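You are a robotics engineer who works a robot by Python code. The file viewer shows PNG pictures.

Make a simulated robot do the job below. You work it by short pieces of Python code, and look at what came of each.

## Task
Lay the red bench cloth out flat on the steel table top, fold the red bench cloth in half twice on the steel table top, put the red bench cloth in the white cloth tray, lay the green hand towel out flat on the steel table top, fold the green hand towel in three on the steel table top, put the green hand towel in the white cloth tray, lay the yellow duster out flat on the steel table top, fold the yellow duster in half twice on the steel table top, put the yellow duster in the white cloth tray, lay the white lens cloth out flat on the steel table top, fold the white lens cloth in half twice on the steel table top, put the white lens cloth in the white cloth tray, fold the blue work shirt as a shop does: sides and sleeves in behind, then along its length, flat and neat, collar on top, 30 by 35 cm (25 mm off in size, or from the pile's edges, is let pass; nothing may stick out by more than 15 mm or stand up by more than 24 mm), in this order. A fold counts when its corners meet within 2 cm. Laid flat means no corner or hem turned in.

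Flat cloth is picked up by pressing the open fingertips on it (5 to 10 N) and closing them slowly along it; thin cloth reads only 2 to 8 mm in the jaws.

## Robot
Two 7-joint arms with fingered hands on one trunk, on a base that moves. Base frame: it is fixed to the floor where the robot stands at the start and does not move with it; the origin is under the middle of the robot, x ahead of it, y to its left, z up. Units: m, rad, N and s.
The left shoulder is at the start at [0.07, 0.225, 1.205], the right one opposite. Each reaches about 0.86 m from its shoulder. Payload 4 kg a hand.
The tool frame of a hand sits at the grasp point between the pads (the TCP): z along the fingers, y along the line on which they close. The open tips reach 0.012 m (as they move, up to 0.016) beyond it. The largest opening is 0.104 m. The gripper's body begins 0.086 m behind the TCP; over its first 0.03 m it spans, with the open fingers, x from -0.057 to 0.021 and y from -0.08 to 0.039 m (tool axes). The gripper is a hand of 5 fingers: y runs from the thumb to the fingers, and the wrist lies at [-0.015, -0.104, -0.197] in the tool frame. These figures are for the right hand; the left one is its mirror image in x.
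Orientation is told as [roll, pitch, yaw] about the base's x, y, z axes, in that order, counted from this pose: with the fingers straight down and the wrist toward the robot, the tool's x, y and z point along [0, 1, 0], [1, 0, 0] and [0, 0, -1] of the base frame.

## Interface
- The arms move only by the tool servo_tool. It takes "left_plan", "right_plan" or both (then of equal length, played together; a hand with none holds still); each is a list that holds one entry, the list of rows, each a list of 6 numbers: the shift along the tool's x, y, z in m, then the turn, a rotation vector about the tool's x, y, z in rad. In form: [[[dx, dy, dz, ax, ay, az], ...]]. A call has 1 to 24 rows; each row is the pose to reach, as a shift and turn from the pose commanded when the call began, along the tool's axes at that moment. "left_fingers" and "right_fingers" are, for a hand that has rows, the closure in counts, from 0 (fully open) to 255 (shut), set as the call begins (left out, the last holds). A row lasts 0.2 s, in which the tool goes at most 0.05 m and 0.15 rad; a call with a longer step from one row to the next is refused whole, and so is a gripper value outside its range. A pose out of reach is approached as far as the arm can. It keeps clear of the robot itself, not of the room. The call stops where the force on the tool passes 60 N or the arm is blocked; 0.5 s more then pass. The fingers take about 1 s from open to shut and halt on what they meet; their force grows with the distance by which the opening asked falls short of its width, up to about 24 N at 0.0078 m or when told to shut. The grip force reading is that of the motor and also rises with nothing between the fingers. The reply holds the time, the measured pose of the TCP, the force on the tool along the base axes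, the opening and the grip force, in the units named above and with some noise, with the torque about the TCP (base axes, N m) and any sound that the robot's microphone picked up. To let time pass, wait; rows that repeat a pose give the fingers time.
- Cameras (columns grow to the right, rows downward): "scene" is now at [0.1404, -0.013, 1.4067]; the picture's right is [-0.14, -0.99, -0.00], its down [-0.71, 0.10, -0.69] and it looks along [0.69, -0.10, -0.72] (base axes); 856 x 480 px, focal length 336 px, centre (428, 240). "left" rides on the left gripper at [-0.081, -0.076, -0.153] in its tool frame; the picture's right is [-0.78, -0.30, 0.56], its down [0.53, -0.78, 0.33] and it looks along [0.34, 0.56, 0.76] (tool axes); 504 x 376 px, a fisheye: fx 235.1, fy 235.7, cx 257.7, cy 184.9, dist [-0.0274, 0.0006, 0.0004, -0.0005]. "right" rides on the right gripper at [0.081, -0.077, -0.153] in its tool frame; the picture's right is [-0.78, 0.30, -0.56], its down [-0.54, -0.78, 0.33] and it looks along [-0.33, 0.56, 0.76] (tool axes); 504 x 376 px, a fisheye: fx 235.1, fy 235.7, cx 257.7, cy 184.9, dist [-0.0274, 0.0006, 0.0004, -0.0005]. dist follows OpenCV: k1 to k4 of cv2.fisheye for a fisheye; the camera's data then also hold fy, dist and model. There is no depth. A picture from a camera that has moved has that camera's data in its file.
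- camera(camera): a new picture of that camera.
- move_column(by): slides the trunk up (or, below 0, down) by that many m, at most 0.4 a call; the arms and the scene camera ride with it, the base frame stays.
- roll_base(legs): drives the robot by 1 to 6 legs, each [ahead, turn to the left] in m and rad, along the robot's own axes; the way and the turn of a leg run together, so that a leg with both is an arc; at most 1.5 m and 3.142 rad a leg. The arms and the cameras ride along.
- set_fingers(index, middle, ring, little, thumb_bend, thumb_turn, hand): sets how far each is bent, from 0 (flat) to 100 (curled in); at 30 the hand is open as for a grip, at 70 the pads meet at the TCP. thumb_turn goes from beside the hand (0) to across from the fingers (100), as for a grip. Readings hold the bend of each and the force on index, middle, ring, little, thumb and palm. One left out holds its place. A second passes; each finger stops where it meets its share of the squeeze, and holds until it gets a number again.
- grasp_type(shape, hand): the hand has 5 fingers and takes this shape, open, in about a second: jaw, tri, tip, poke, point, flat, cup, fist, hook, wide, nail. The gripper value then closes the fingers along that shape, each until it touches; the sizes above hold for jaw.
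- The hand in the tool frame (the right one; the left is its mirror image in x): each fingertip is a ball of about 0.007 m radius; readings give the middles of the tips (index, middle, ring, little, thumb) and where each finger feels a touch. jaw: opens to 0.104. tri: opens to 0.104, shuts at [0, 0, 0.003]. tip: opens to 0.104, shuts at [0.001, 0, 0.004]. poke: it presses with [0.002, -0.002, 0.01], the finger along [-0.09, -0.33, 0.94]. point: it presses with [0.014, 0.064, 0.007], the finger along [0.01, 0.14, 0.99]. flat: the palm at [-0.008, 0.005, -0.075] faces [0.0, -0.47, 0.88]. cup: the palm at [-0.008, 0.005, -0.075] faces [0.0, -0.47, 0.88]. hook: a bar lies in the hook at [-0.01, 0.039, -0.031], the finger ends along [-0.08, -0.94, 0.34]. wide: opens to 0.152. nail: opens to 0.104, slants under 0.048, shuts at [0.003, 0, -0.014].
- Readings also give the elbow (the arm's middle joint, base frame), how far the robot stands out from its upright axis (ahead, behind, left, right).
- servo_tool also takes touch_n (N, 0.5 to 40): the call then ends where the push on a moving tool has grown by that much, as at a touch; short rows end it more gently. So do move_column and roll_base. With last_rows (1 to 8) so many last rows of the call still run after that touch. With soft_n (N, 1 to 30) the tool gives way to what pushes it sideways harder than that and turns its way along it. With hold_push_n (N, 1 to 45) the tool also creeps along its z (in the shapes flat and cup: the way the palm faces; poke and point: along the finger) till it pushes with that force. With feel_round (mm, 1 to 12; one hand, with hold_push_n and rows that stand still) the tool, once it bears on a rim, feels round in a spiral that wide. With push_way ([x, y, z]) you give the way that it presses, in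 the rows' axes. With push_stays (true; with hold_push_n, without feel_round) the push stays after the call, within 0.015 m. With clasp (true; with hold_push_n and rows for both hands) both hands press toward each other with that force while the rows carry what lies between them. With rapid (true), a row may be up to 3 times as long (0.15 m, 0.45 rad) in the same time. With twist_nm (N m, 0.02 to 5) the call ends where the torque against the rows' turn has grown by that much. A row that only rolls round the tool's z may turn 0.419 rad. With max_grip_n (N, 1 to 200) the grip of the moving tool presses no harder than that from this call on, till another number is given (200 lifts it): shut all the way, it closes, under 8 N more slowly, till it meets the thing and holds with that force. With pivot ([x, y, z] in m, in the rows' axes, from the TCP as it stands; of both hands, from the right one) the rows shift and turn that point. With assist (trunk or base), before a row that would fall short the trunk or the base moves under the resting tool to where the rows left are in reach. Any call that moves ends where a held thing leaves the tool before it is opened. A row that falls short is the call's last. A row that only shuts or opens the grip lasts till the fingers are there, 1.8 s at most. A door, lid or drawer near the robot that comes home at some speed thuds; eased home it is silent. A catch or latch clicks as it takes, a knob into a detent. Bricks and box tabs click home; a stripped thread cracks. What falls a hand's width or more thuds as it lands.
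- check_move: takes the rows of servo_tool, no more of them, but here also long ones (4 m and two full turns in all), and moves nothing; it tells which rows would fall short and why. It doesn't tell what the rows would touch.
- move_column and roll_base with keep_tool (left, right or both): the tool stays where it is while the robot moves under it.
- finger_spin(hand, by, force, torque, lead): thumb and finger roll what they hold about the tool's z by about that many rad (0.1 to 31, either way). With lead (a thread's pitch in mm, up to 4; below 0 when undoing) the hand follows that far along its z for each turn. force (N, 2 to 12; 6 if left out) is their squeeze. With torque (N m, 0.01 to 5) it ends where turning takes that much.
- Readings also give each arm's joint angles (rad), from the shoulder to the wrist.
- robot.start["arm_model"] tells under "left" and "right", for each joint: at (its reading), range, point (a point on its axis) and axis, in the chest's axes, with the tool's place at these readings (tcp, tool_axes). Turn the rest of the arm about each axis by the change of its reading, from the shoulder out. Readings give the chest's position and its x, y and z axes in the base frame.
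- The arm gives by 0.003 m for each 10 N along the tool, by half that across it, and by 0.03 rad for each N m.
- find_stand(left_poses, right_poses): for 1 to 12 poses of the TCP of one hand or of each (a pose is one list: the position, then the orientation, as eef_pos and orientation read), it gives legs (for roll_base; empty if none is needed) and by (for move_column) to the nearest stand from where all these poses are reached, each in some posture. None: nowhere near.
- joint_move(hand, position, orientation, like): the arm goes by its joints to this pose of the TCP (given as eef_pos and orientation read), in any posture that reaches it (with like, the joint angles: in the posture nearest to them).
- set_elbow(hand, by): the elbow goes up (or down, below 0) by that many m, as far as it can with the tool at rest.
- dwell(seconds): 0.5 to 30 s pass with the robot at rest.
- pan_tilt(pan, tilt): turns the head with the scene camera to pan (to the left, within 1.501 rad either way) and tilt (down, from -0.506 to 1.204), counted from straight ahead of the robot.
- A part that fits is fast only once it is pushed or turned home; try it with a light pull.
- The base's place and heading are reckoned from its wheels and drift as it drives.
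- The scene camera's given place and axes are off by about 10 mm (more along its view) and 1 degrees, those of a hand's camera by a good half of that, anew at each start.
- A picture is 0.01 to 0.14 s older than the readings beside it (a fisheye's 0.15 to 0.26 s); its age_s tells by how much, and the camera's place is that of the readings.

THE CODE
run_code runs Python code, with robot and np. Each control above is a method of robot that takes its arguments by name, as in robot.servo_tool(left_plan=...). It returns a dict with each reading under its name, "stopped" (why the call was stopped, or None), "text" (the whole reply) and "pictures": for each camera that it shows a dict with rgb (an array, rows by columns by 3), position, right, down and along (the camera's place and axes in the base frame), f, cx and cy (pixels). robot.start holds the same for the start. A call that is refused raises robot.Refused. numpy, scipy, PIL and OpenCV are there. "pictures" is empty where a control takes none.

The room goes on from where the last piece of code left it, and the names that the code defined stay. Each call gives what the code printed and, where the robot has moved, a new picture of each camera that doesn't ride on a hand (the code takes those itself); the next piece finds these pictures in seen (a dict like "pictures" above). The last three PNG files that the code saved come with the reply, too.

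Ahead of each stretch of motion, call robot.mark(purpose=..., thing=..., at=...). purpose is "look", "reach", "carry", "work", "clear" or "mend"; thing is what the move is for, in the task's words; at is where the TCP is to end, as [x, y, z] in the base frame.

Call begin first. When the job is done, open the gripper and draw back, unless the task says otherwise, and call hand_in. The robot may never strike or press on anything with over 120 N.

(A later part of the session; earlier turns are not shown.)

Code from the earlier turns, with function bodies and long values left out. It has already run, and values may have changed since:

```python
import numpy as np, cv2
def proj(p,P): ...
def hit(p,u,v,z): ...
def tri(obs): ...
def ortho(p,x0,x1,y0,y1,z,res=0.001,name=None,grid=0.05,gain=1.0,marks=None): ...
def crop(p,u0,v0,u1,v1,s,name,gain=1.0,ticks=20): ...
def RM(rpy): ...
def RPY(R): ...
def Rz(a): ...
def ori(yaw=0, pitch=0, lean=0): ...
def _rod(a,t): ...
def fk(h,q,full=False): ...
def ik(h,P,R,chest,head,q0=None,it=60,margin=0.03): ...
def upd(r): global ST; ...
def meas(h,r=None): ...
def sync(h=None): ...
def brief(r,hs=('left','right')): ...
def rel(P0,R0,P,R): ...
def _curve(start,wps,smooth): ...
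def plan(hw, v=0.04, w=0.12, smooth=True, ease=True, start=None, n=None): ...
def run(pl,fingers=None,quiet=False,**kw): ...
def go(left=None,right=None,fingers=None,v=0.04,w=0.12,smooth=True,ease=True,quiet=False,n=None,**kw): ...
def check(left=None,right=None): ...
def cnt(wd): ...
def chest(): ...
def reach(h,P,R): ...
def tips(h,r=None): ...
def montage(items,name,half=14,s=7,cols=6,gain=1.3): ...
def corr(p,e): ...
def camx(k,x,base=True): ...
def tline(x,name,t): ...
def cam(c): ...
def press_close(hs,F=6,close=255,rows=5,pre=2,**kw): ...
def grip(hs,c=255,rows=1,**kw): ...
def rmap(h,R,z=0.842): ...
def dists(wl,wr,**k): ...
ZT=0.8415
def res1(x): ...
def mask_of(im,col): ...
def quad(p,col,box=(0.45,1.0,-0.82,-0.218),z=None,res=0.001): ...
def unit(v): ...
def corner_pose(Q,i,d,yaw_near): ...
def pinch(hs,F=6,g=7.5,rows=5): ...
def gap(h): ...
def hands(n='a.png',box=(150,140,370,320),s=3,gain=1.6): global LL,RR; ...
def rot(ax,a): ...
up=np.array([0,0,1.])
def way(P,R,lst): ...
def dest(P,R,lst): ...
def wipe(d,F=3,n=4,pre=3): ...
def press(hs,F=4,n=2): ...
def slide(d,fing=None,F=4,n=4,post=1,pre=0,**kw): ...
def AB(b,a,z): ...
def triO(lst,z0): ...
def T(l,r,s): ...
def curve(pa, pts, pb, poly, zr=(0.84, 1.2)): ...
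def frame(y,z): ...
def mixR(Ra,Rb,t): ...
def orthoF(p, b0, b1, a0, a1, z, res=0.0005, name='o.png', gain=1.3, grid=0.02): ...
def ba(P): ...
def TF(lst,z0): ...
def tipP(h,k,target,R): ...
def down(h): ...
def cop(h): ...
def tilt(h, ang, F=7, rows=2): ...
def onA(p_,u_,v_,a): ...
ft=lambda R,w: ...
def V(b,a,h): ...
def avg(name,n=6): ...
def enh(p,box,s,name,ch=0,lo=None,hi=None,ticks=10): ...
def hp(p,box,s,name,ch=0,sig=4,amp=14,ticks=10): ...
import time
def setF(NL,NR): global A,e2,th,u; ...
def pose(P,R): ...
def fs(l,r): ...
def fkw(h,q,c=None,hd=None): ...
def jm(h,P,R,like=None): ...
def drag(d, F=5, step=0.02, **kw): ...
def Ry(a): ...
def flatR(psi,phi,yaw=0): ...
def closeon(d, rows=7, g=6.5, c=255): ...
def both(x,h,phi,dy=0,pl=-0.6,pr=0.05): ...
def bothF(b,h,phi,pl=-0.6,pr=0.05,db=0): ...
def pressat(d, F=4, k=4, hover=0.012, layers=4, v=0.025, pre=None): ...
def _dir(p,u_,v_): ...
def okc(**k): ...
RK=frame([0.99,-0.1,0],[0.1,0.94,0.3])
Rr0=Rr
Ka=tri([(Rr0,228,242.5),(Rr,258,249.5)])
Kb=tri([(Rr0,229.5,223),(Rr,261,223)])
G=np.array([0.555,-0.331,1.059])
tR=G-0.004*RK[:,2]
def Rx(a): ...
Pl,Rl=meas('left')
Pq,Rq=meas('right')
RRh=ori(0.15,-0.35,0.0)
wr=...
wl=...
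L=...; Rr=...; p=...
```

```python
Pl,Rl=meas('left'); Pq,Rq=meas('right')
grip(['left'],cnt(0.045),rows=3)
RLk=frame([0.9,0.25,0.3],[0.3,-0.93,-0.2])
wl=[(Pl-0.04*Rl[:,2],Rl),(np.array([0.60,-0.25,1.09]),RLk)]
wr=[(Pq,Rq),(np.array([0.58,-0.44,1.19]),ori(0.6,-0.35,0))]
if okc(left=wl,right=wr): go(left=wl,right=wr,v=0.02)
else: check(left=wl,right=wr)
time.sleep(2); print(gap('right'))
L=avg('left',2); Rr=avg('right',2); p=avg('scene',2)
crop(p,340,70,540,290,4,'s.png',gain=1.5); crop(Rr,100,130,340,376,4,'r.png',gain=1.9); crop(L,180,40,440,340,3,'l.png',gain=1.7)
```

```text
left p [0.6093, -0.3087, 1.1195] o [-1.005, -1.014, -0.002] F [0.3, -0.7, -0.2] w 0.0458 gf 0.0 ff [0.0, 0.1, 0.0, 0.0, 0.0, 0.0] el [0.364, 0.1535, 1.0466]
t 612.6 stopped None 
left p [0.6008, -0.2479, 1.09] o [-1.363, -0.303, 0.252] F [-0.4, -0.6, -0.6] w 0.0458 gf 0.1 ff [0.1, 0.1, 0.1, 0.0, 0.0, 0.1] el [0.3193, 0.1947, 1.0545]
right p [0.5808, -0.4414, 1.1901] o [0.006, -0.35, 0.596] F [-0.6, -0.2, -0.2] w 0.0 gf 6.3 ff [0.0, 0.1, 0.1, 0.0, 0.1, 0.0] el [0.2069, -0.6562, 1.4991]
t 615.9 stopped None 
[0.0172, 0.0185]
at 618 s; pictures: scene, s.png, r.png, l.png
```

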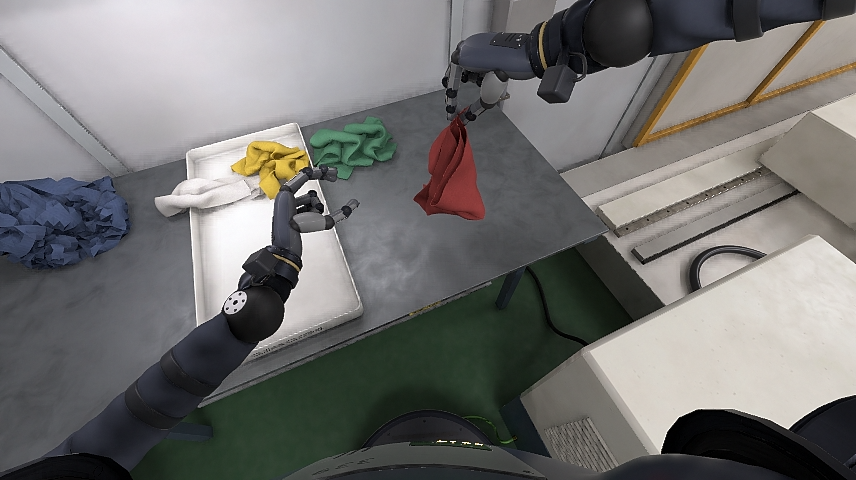

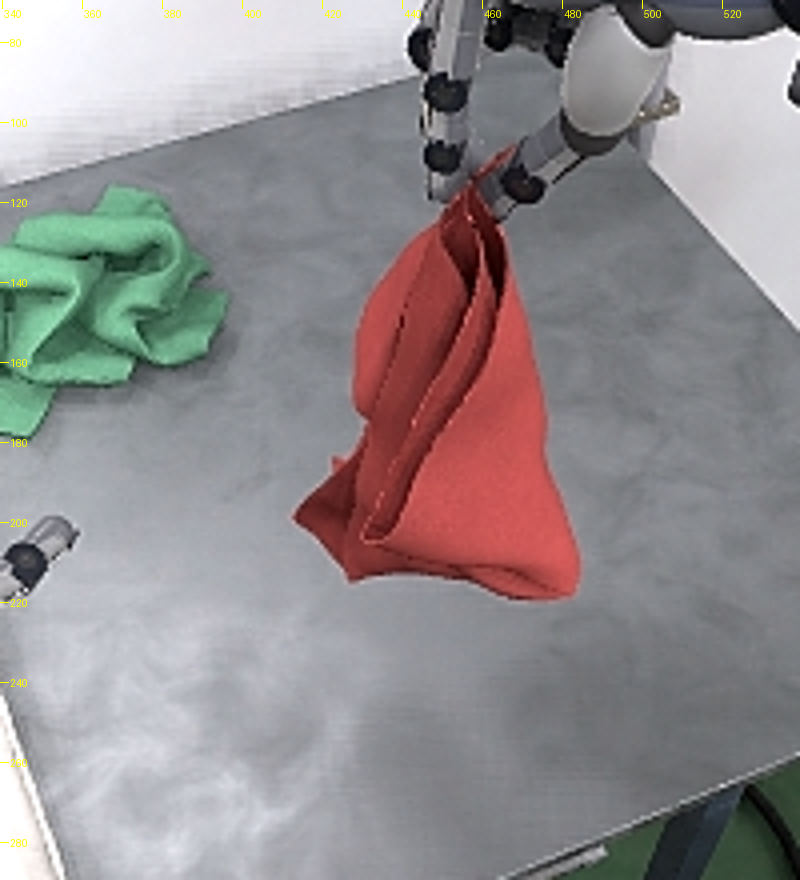

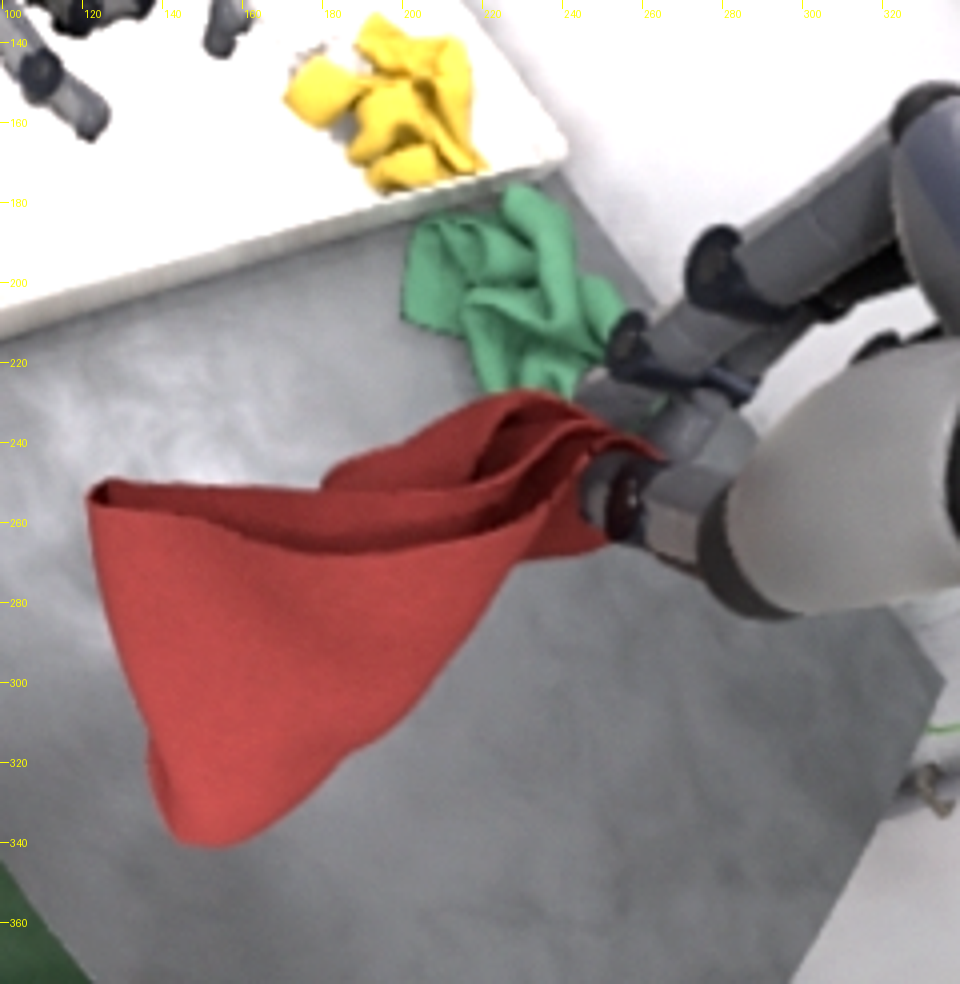

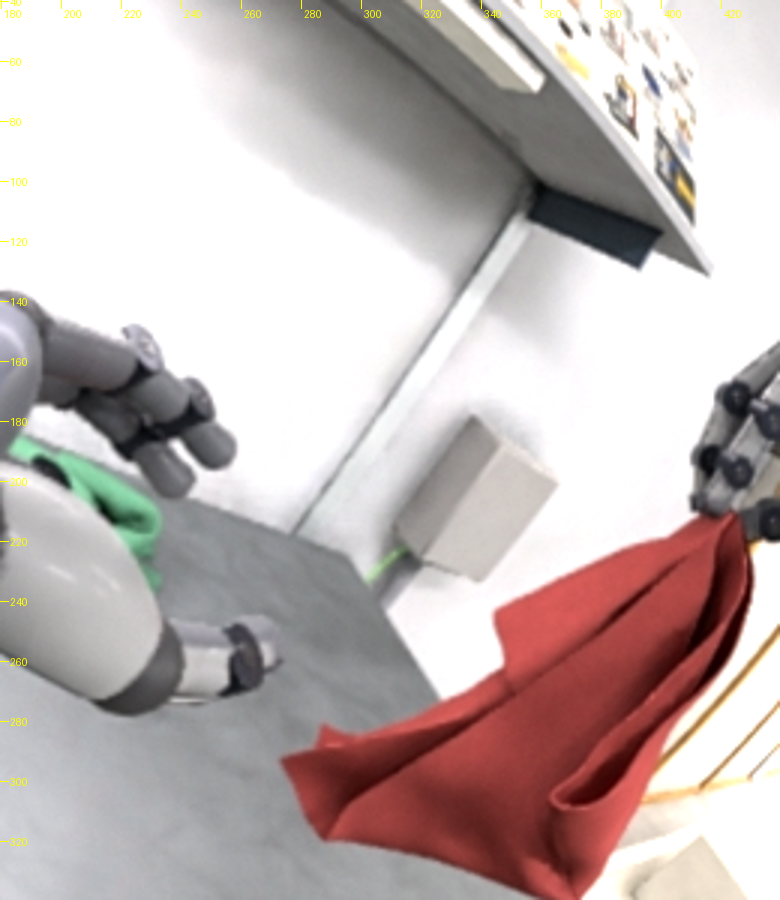

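```python
K1,res=tri([(p,431,204.5),(Rr,122,253),(L,364.5,306)]); print(K1,res,np.linalg.norm(K1-meas('right')[0]))
e1=curve(Rr,[(140,258),(160,263),(190,267),(225,258)],L,[(368,308),(380,305),(392,290),(410,270),(425,252),(430,230)]); print(e1)
e2_=curve(Rr,[(140,251),(160,252),(190,252)],L,[(364,304),(378,292),(395,272),(412,255),(425,235)]); print(e2_)
sp=curve(Rr,[(123,270),(130,295),(137,315)],L,[(365,310),(368,322),(372,338)]); print(sp)
print(curve(Rr,[(123,270),(130,295),(137,315)],p,[(432,205),(445,210),(460,215),(475,219)]))
```

```text
[ 0.5206 -0.3743  1.0748] [0.0024, 0.0035, 0.0011] 0.14636528262244525
[[ 0.52  -0.396  1.106  0.   ]
 [ 0.525 -0.412  1.127  0.   ]
 [ 0.531 -0.43   1.154  0.   ]
 [ 0.547 -0.439  1.175  0.001]]
[[ 0.528 -0.387  1.096  0.   ]
 [ 0.534 -0.402  1.121  0.   ]
 [ 0.54  -0.419  1.153  0.   ]]
[[ 0.512 -0.39   1.062  0.   ]
 [ 0.508 -0.415  1.047  0.   ]
 [ 0.505 -0.437  1.034  0.   ]]
[[ 0.511 -0.391  1.067  0.   ]
 [ 0.509 -0.414  1.045  0.   ]
 [ 0.507 -0.437  1.026  0.   ]]
at 618 s; pictures: none, as the robot has not moved
```

```python
sd=unit(np.array([-0.22,-0.72,-0.64])); ed=unit(np.array([0.1,-0.55,0.83]))
RLk=frame([0.96,-0.1,-0.15],[-0.08,-0.97,-0.15]); G=K1+0.017*sd+0.014*ed+np.array([0.001,0,0]); tL=G-0.004*RLk[:,2]; print(G)
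wl=[(tL-0.09*RLk[:,2],mixR(meas('left')[1],RLk,0.8)),(tL-0.04*RLk[:,2],RLk)]
if okc(left=wl+[(tL,RLk)]):
    robot.mark(purpose='reach',thing='red bench cloth',at=list(tL))
    go(left=wl,v=0.025,fingers={'left':cnt(0.036)})
    L=avg('left',2); Rr=avg('right',2); p=avg('scene',2)
    crop(p,370,130,500,250,6,'s.png',gain=1.5); crop(Rr,40,180,240,376,4,'r.png',gain=1.9); crop(L,200,130,400,330,4,'l.png',gain=1.7)
else: check(left=wl+[(tL,RLk)])
```

```text
[ 0.5192 -0.3943  1.0754]
left p [0.5235, -0.3478, 1.0845] o [-1.42, 0.152, -0.056] F [-0.3, -0.4, -0.3] w 0.0361 gf 0.0 ff [0.0, 0.0, 0.0, 0.0, 0.2, 0.1] el [0.3873, 0.1584, 1.0597]
t 619.9 stopped None
at 621 s; pictures: scene, s.png, r.png, l.png
```

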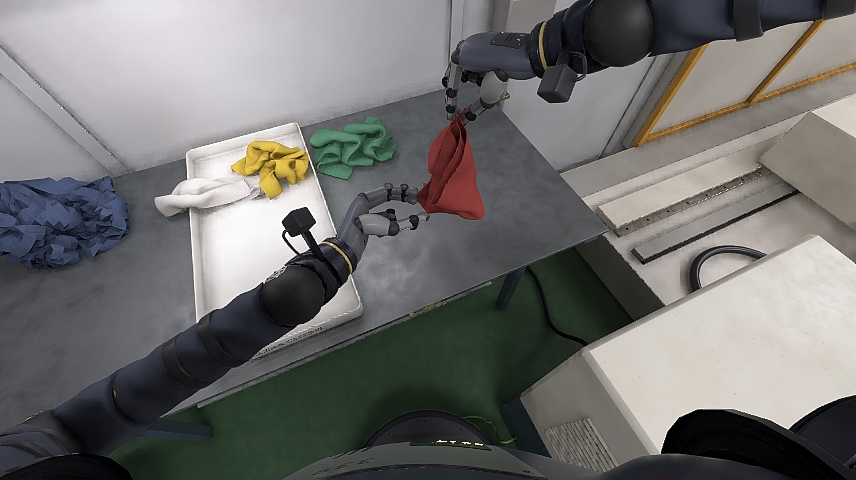

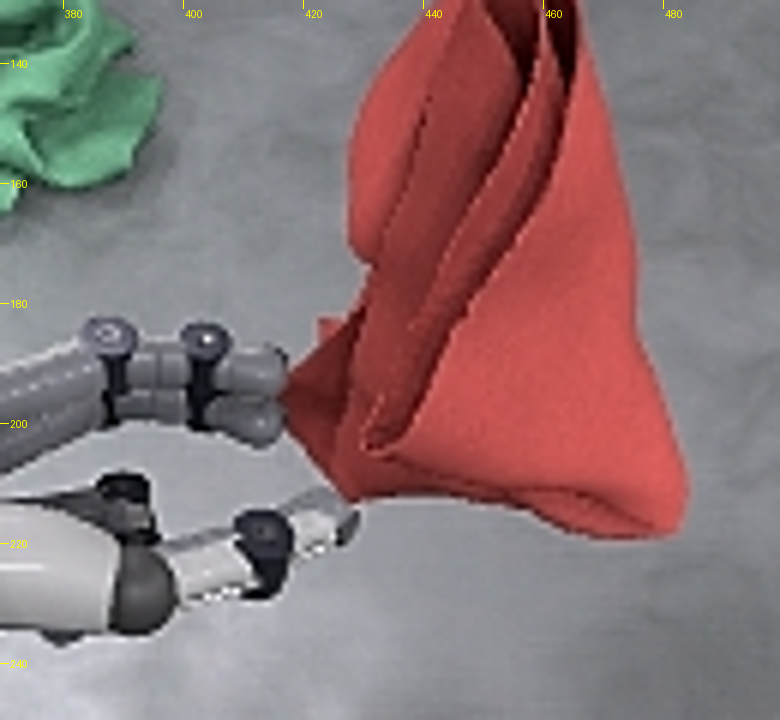

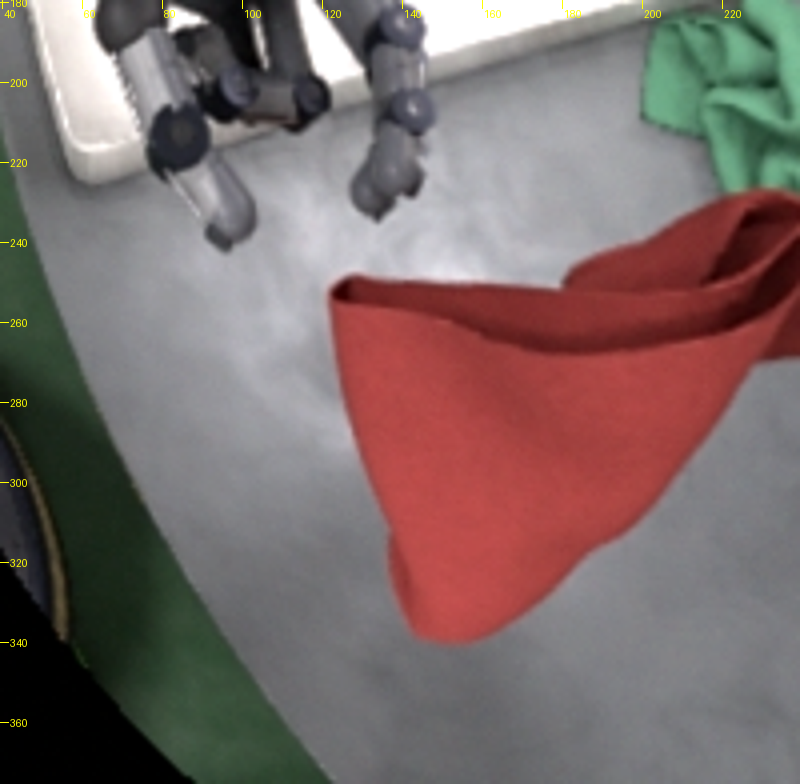

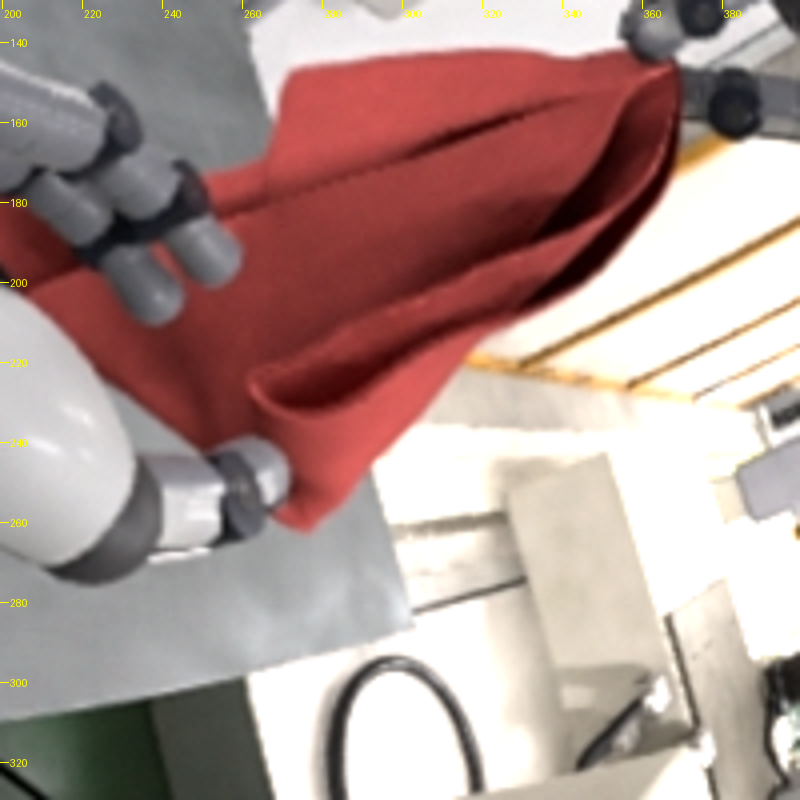

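```python
go(left=[(tL,RLk)],v=0.015,quiet=True)
closeon({'left':[tL]},rows=8,g=6.5)
if max(gap('left'))>0.014:
    RLh=flatR(-0.55,1.15); RRh=flatR(0.0,1.15); Pq,Rq=meas('right')
    wl=[(np.array([0.54,-0.345,1.105]),mixR(RLk,RLh,0.5)),(np.array([0.57,-0.295,1.135]),RLh)]
    wr=[(np.array([0.575,-0.445,1.17]),mixR(Rq,RRh,0.5)),(np.array([0.57,-0.45,1.135]),RRh)]
    if okc(left=wl,right=wr):
        robot.mark(purpose='work',thing='red bench cloth',at=list(wl[-1][0]))
        go(left=wl,right=wr,v=0.022); time.sleep(1)
    else: check(left=wl,right=wr)
print(gap('left'),gap('right'))
L=avg('left',2); Rr=avg('right',2); p=avg('scene',2)
crop(L,180,130,504,376,3,'l.png',gain=1.7); crop(Rr,20,110,340,376,3,'r.png',gain=1.7); crop(p,320,100,540,290,5,'s.png',gain=1.5)
```

```text
left p [0.5207, -0.3896, 1.0791] o [-1.42, 0.152, -0.056] F [1.0, 0.6, -0.6] w 0.0 gf 6.9 ff [0.0, 0.0, 0.1, 0.0, 0.0, 0.0] el [0.3888, 0.1137, 1.0444]
t 625.0 stopped None 
left gap [0.0151, 0.0164]
left p [0.57, -0.2947, 1.1355] o [-0.548, -0.421, -0.002] F [0.1, -2.2, 0.0] w 0.0 gf 5.8 ff [0.1, 0.0, 0.0, 0.0, 0.0, 0.0] el [0.497, 0.0947, 1.121]
right p [0.5696, -0.4485, 1.1337] o [0.002, -0.421, -0.001] F [0.0, 2.2, -0.3] w 0.0 gf 6.7 ff [0.0, 0.2, 0.1, 0.1, 0.0, 0.0] el [0.2304, -0.6886, 1.4127]
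t 628.3 stopped None 
[0.0151, 0.0164] [0.0187, 0.0182]
at 630 s; pictures: scene, l.png, r.png, s.png
```

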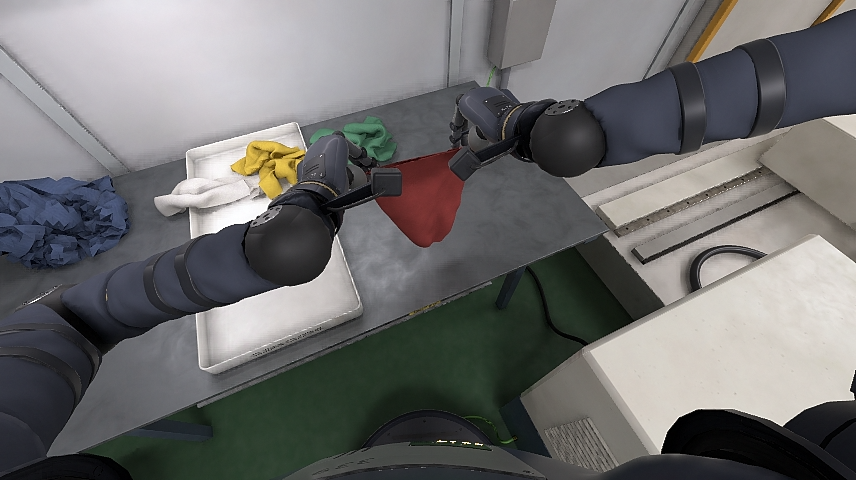

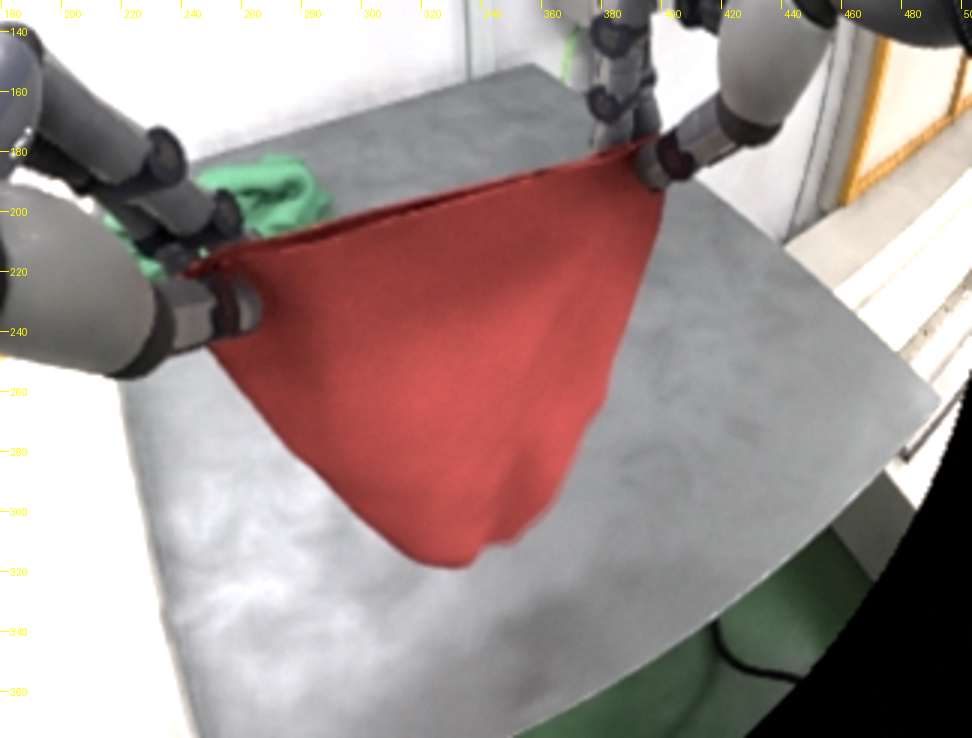

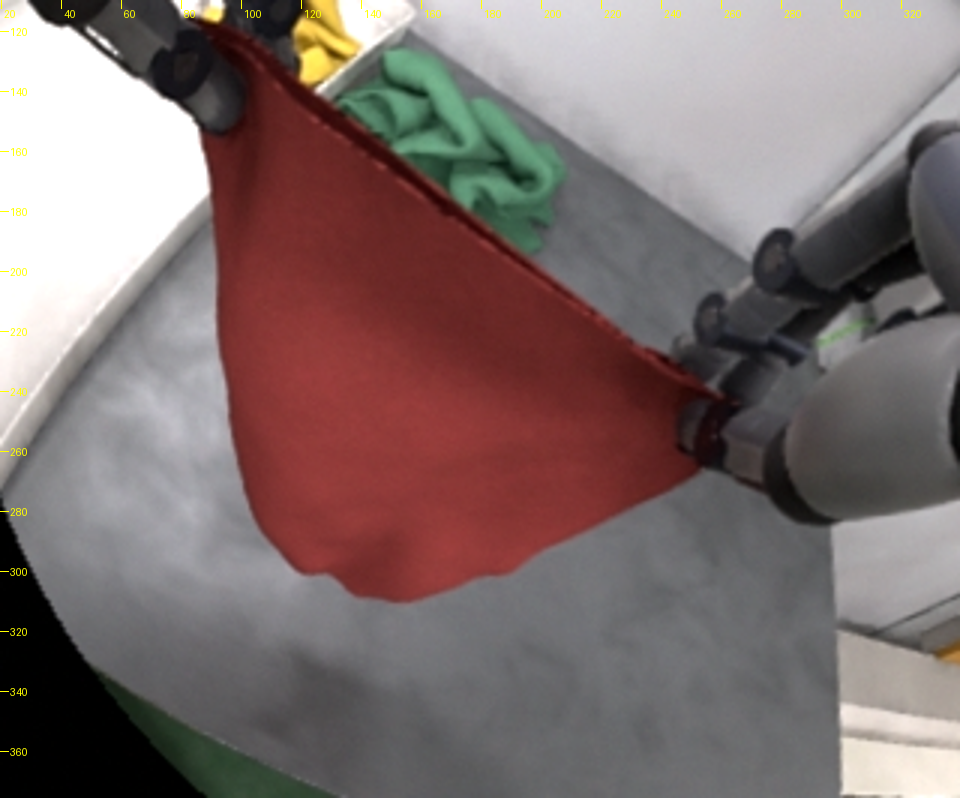

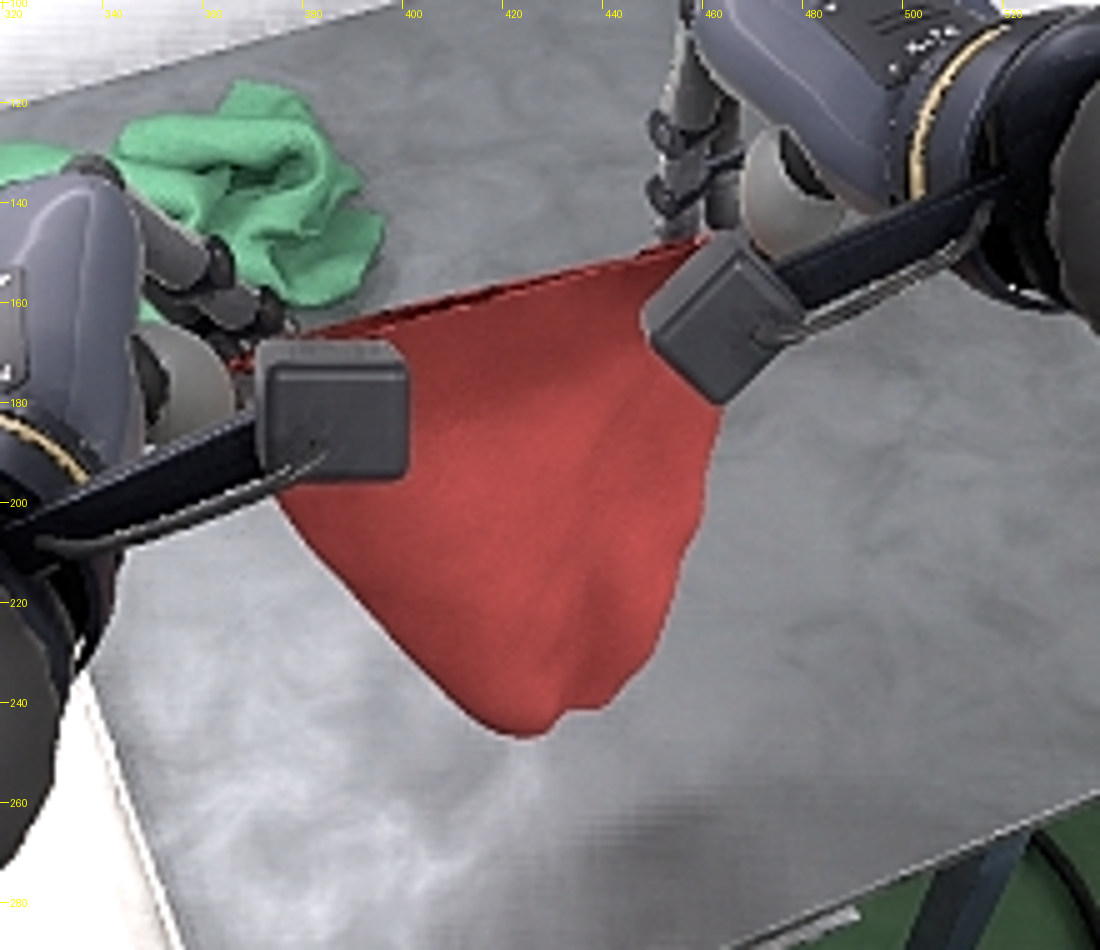

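```python
yL,yR=-0.2955,-0.4485
def both(x,h,phi,dy=0,pl=-0.55,pr=0.0): return (np.array([x,yL+dy,ZT+h]),flatR(pl,phi)),(np.array([x,yR+dy,ZT+h]),flatR(pr,phi))
W=[both(0.66,0.275,1.15),both(0.69,0.235,1.15),both(0.63,0.16,1.1),both(0.55,0.085,1.05),both(0.485,0.04,1.0)]
wl=[w[0] for w in W]; wr=[w[1] for w in W]
if okc(left=wl,right=wr):
    go(left=wl,right=wr,v=0.03)
else: check(left=wl,right=wr)
print(gap('left'),gap('right'))
L=avg('left',2); Rr=avg('right',2); p=avg('scene',2)
crop(L,180,100,460,300,4,'l.png',gain=1.7); crop(Rr,60,70,340,290,4,'r.png',gain=1.7); crop(p,340,160,540,330,6,'s.png',gain=1.5)
```

```text
left p [0.4871, -0.2946, 0.8804] o [-0.549, -0.57, 0.002] F [0.0, -1.5, 1.0] w 0.0 gf 6.6 ff [0.0, 0.1, 0.0, 0.0, 0.0, 0.0] el [0.3551, 0.1224, 1.0262]
right p [0.486, -0.4468, 0.8789] o [-0.003, -0.569, -0.002] F [0.2, 1.2, 0.7] w 0.0 gf 6.4 ff [0.1, 0.0, 0.0, 0.0, 0.0, 0.1] el [0.204, -0.6836, 1.1848]
t 633.7 stopped None 
[0.0151, 0.0164] [0.0187, 0.0182]
at 634 s; pictures: scene, l.png, r.png, s.png
```

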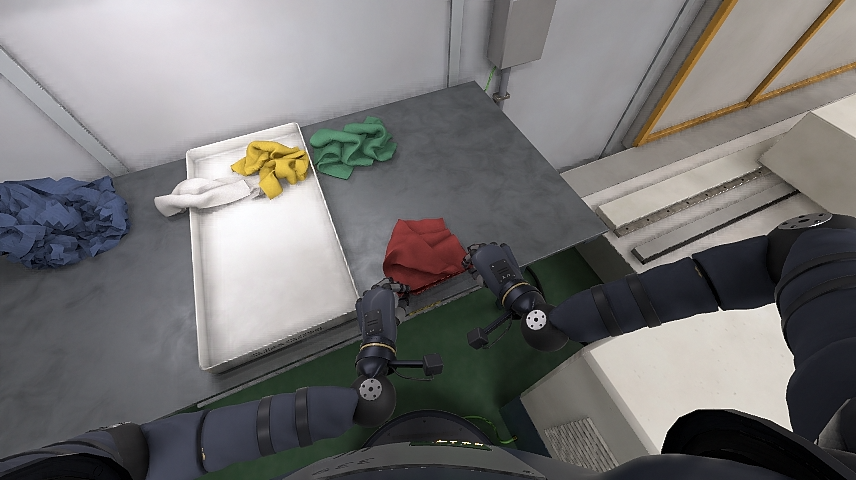

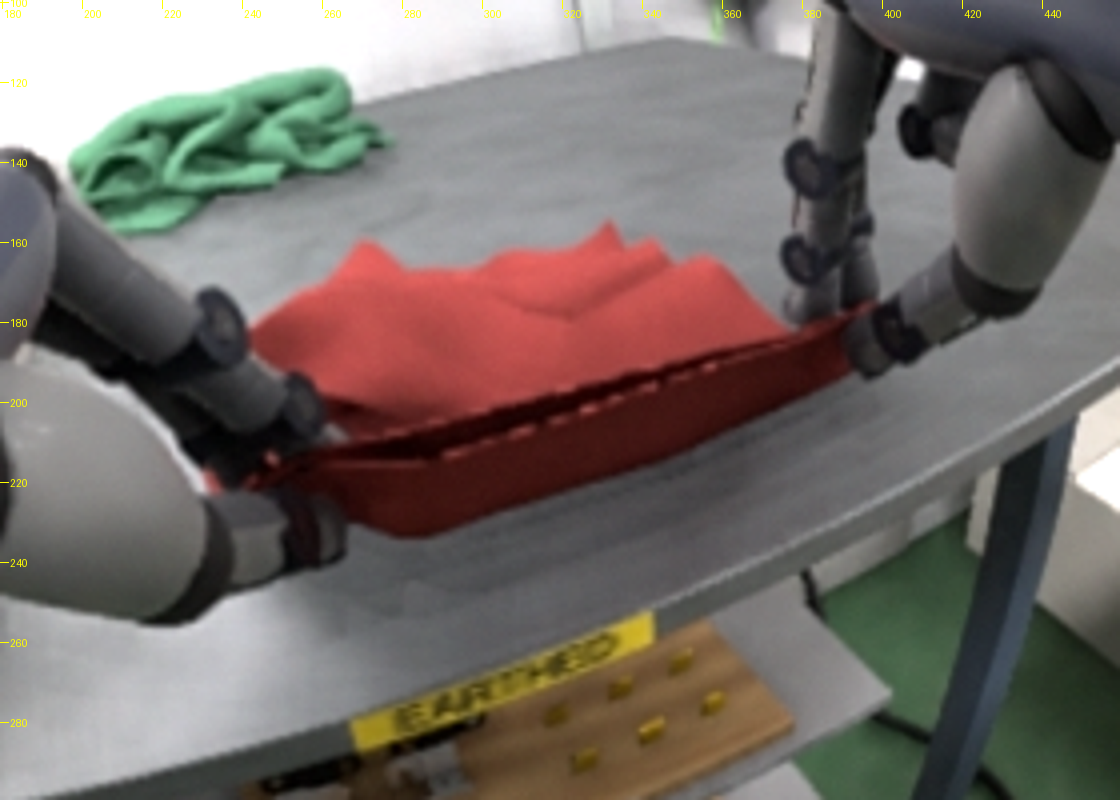

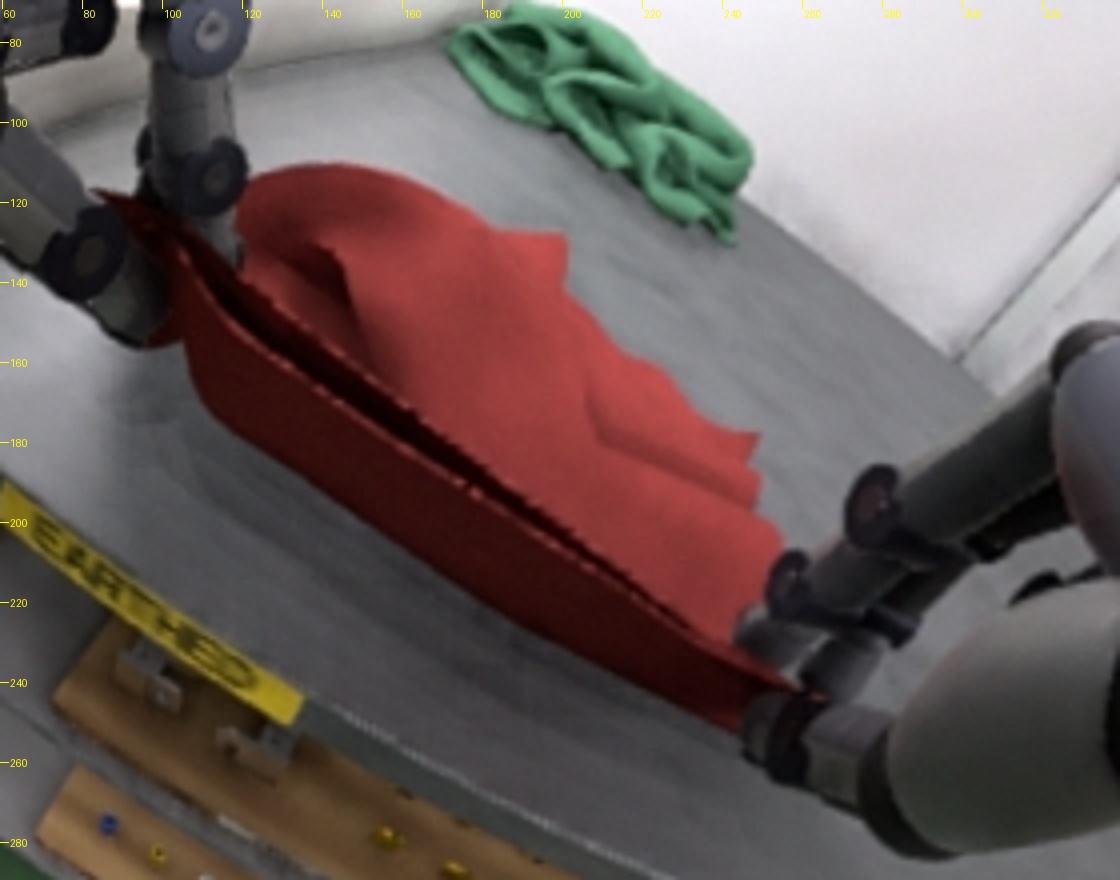

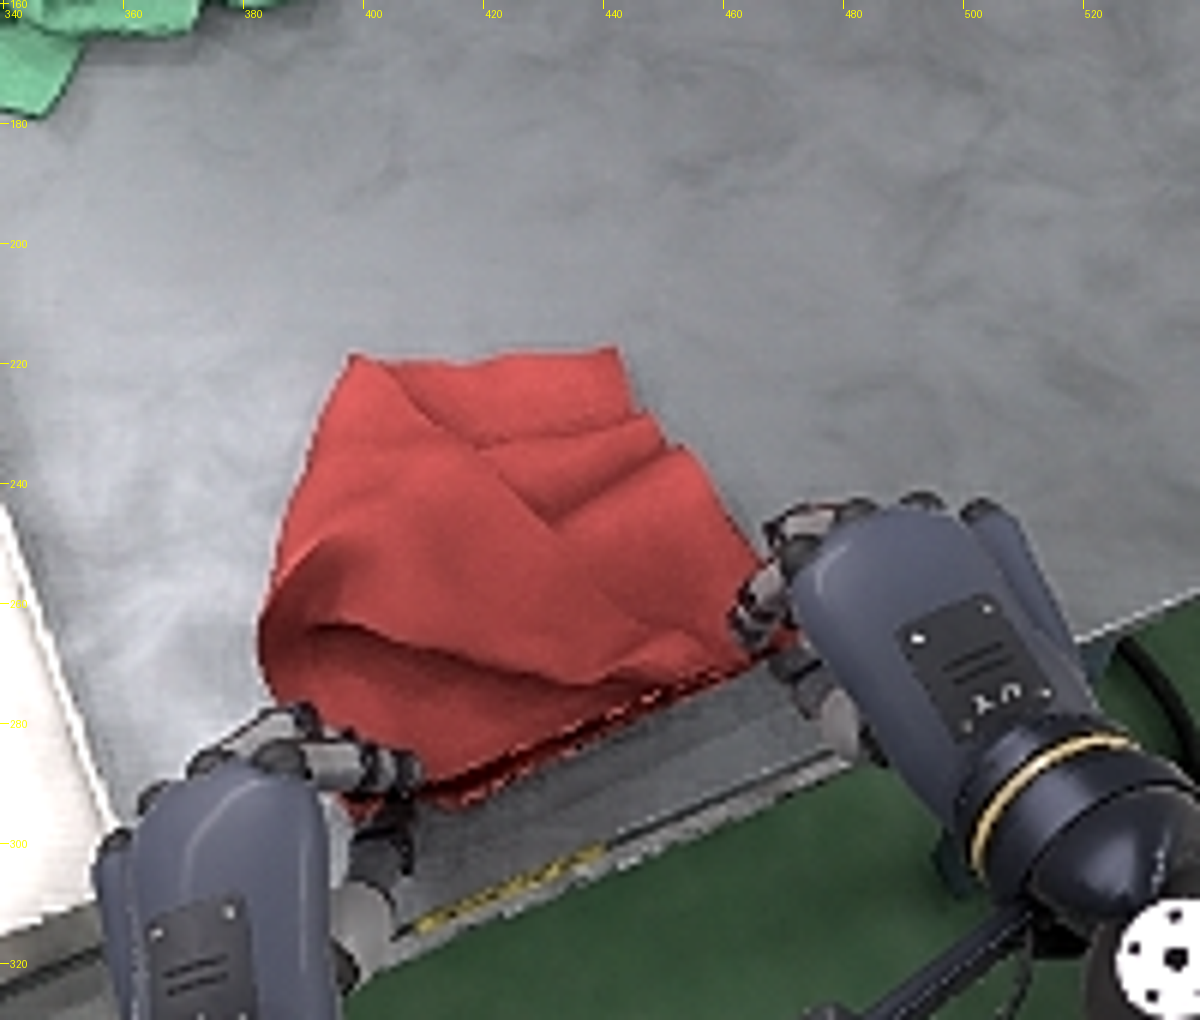

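```python
p=avg('scene',8)
a=ortho(p,0.44,0.72,-0.52,-0.24,ZT+0.01,res=0.0003,name='o.png',grid=0.02,gain=1.6)
enh(p,(375,205,480,300),10,'e.png',lo=50,hi=150)
```

```text
at 634 s; pictures: o.png, e.png
```

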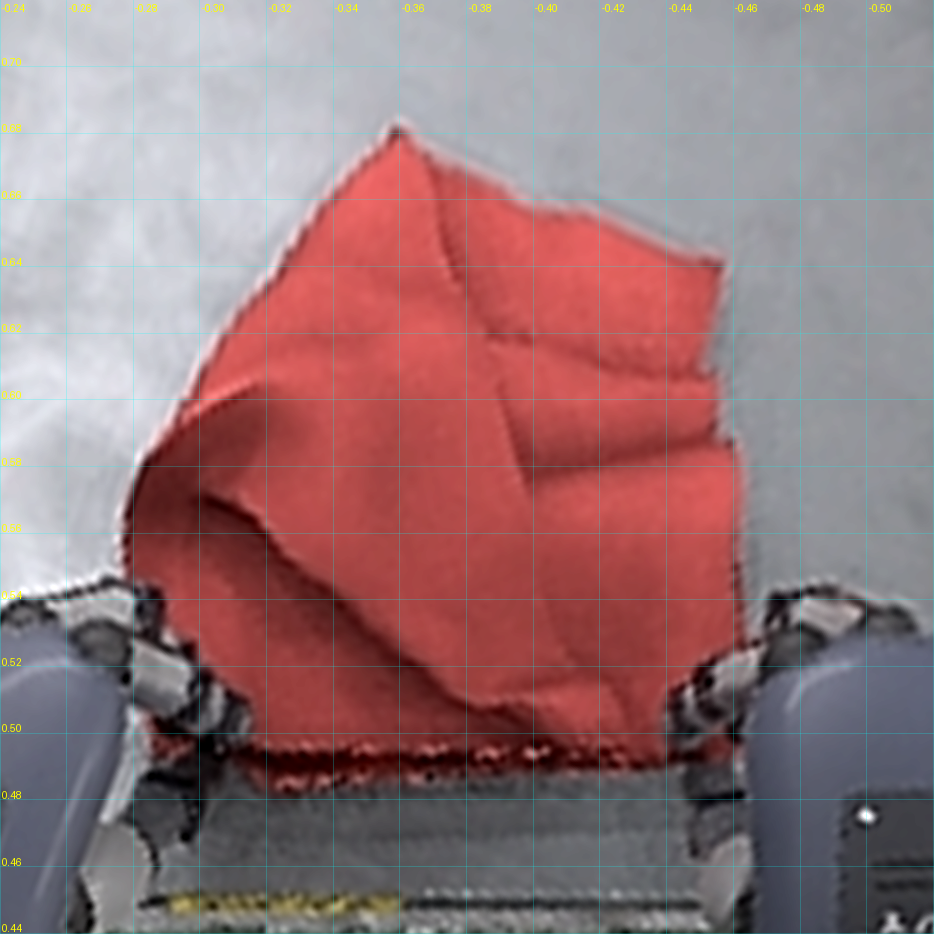

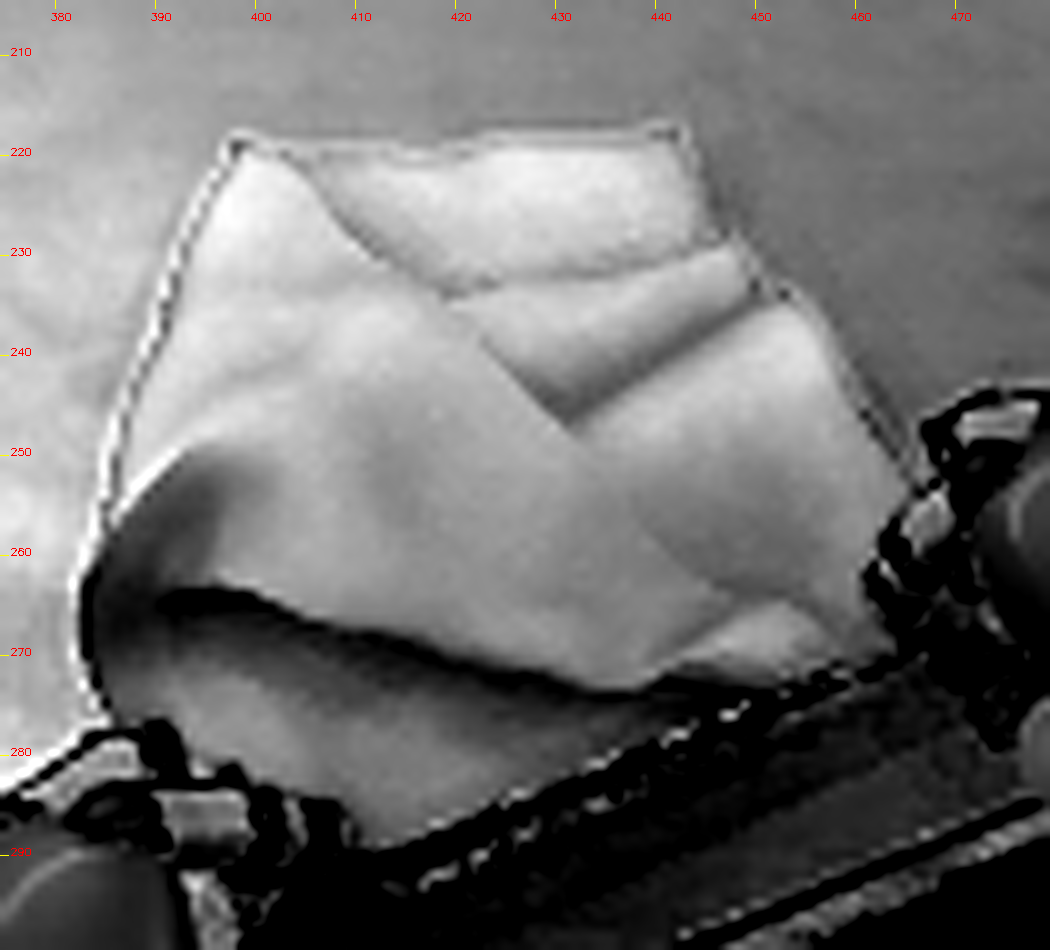

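```python
W=[both(0.47,0.022,0.95)]
go(left=[W[0][0]],right=[W[0][1]],v=0.012,quiet=True)
Pq,Rq=meas('right')
go(right=[(Pq+up*0.003,Rq)],fingers={'right':cnt(0.016)},n=3,quiet=True)
go(right=[(Pq+np.array([-0.02,0,0.006]),Rq),(Pq+np.array([-0.035,0.005,0.035]),ori(-0.15,-0.55,0.05)),(Pq+np.array([-0.015,0.03,0.07]),ori(-0.25,-0.5,0.1))],v=0.02)
L=avg('left',2); Rr=avg('right',3); p=avg('scene',4)
crop(L,180,100,460,300,4,'l.png',gain=1.7); crop(Rr,100,100,340,340,4,'r.png',gain=1.9); crop(p,360,190,510,320,8,'s.png',gain=1.5)
```

```text
right p [0.457, -0.4152, 0.9324] o [0.1, -0.498, -0.25] F [0.6, -0.6, -0.8] w 0.0174 gf 0.0 ff [0.0, 0.0, 0.0, 0.0, 0.1, 0.0] el [0.1855, -0.6802, 1.1642]
t 637.7 stopped None
at 638 s; pictures: scene, l.png, r.png, s.png
```

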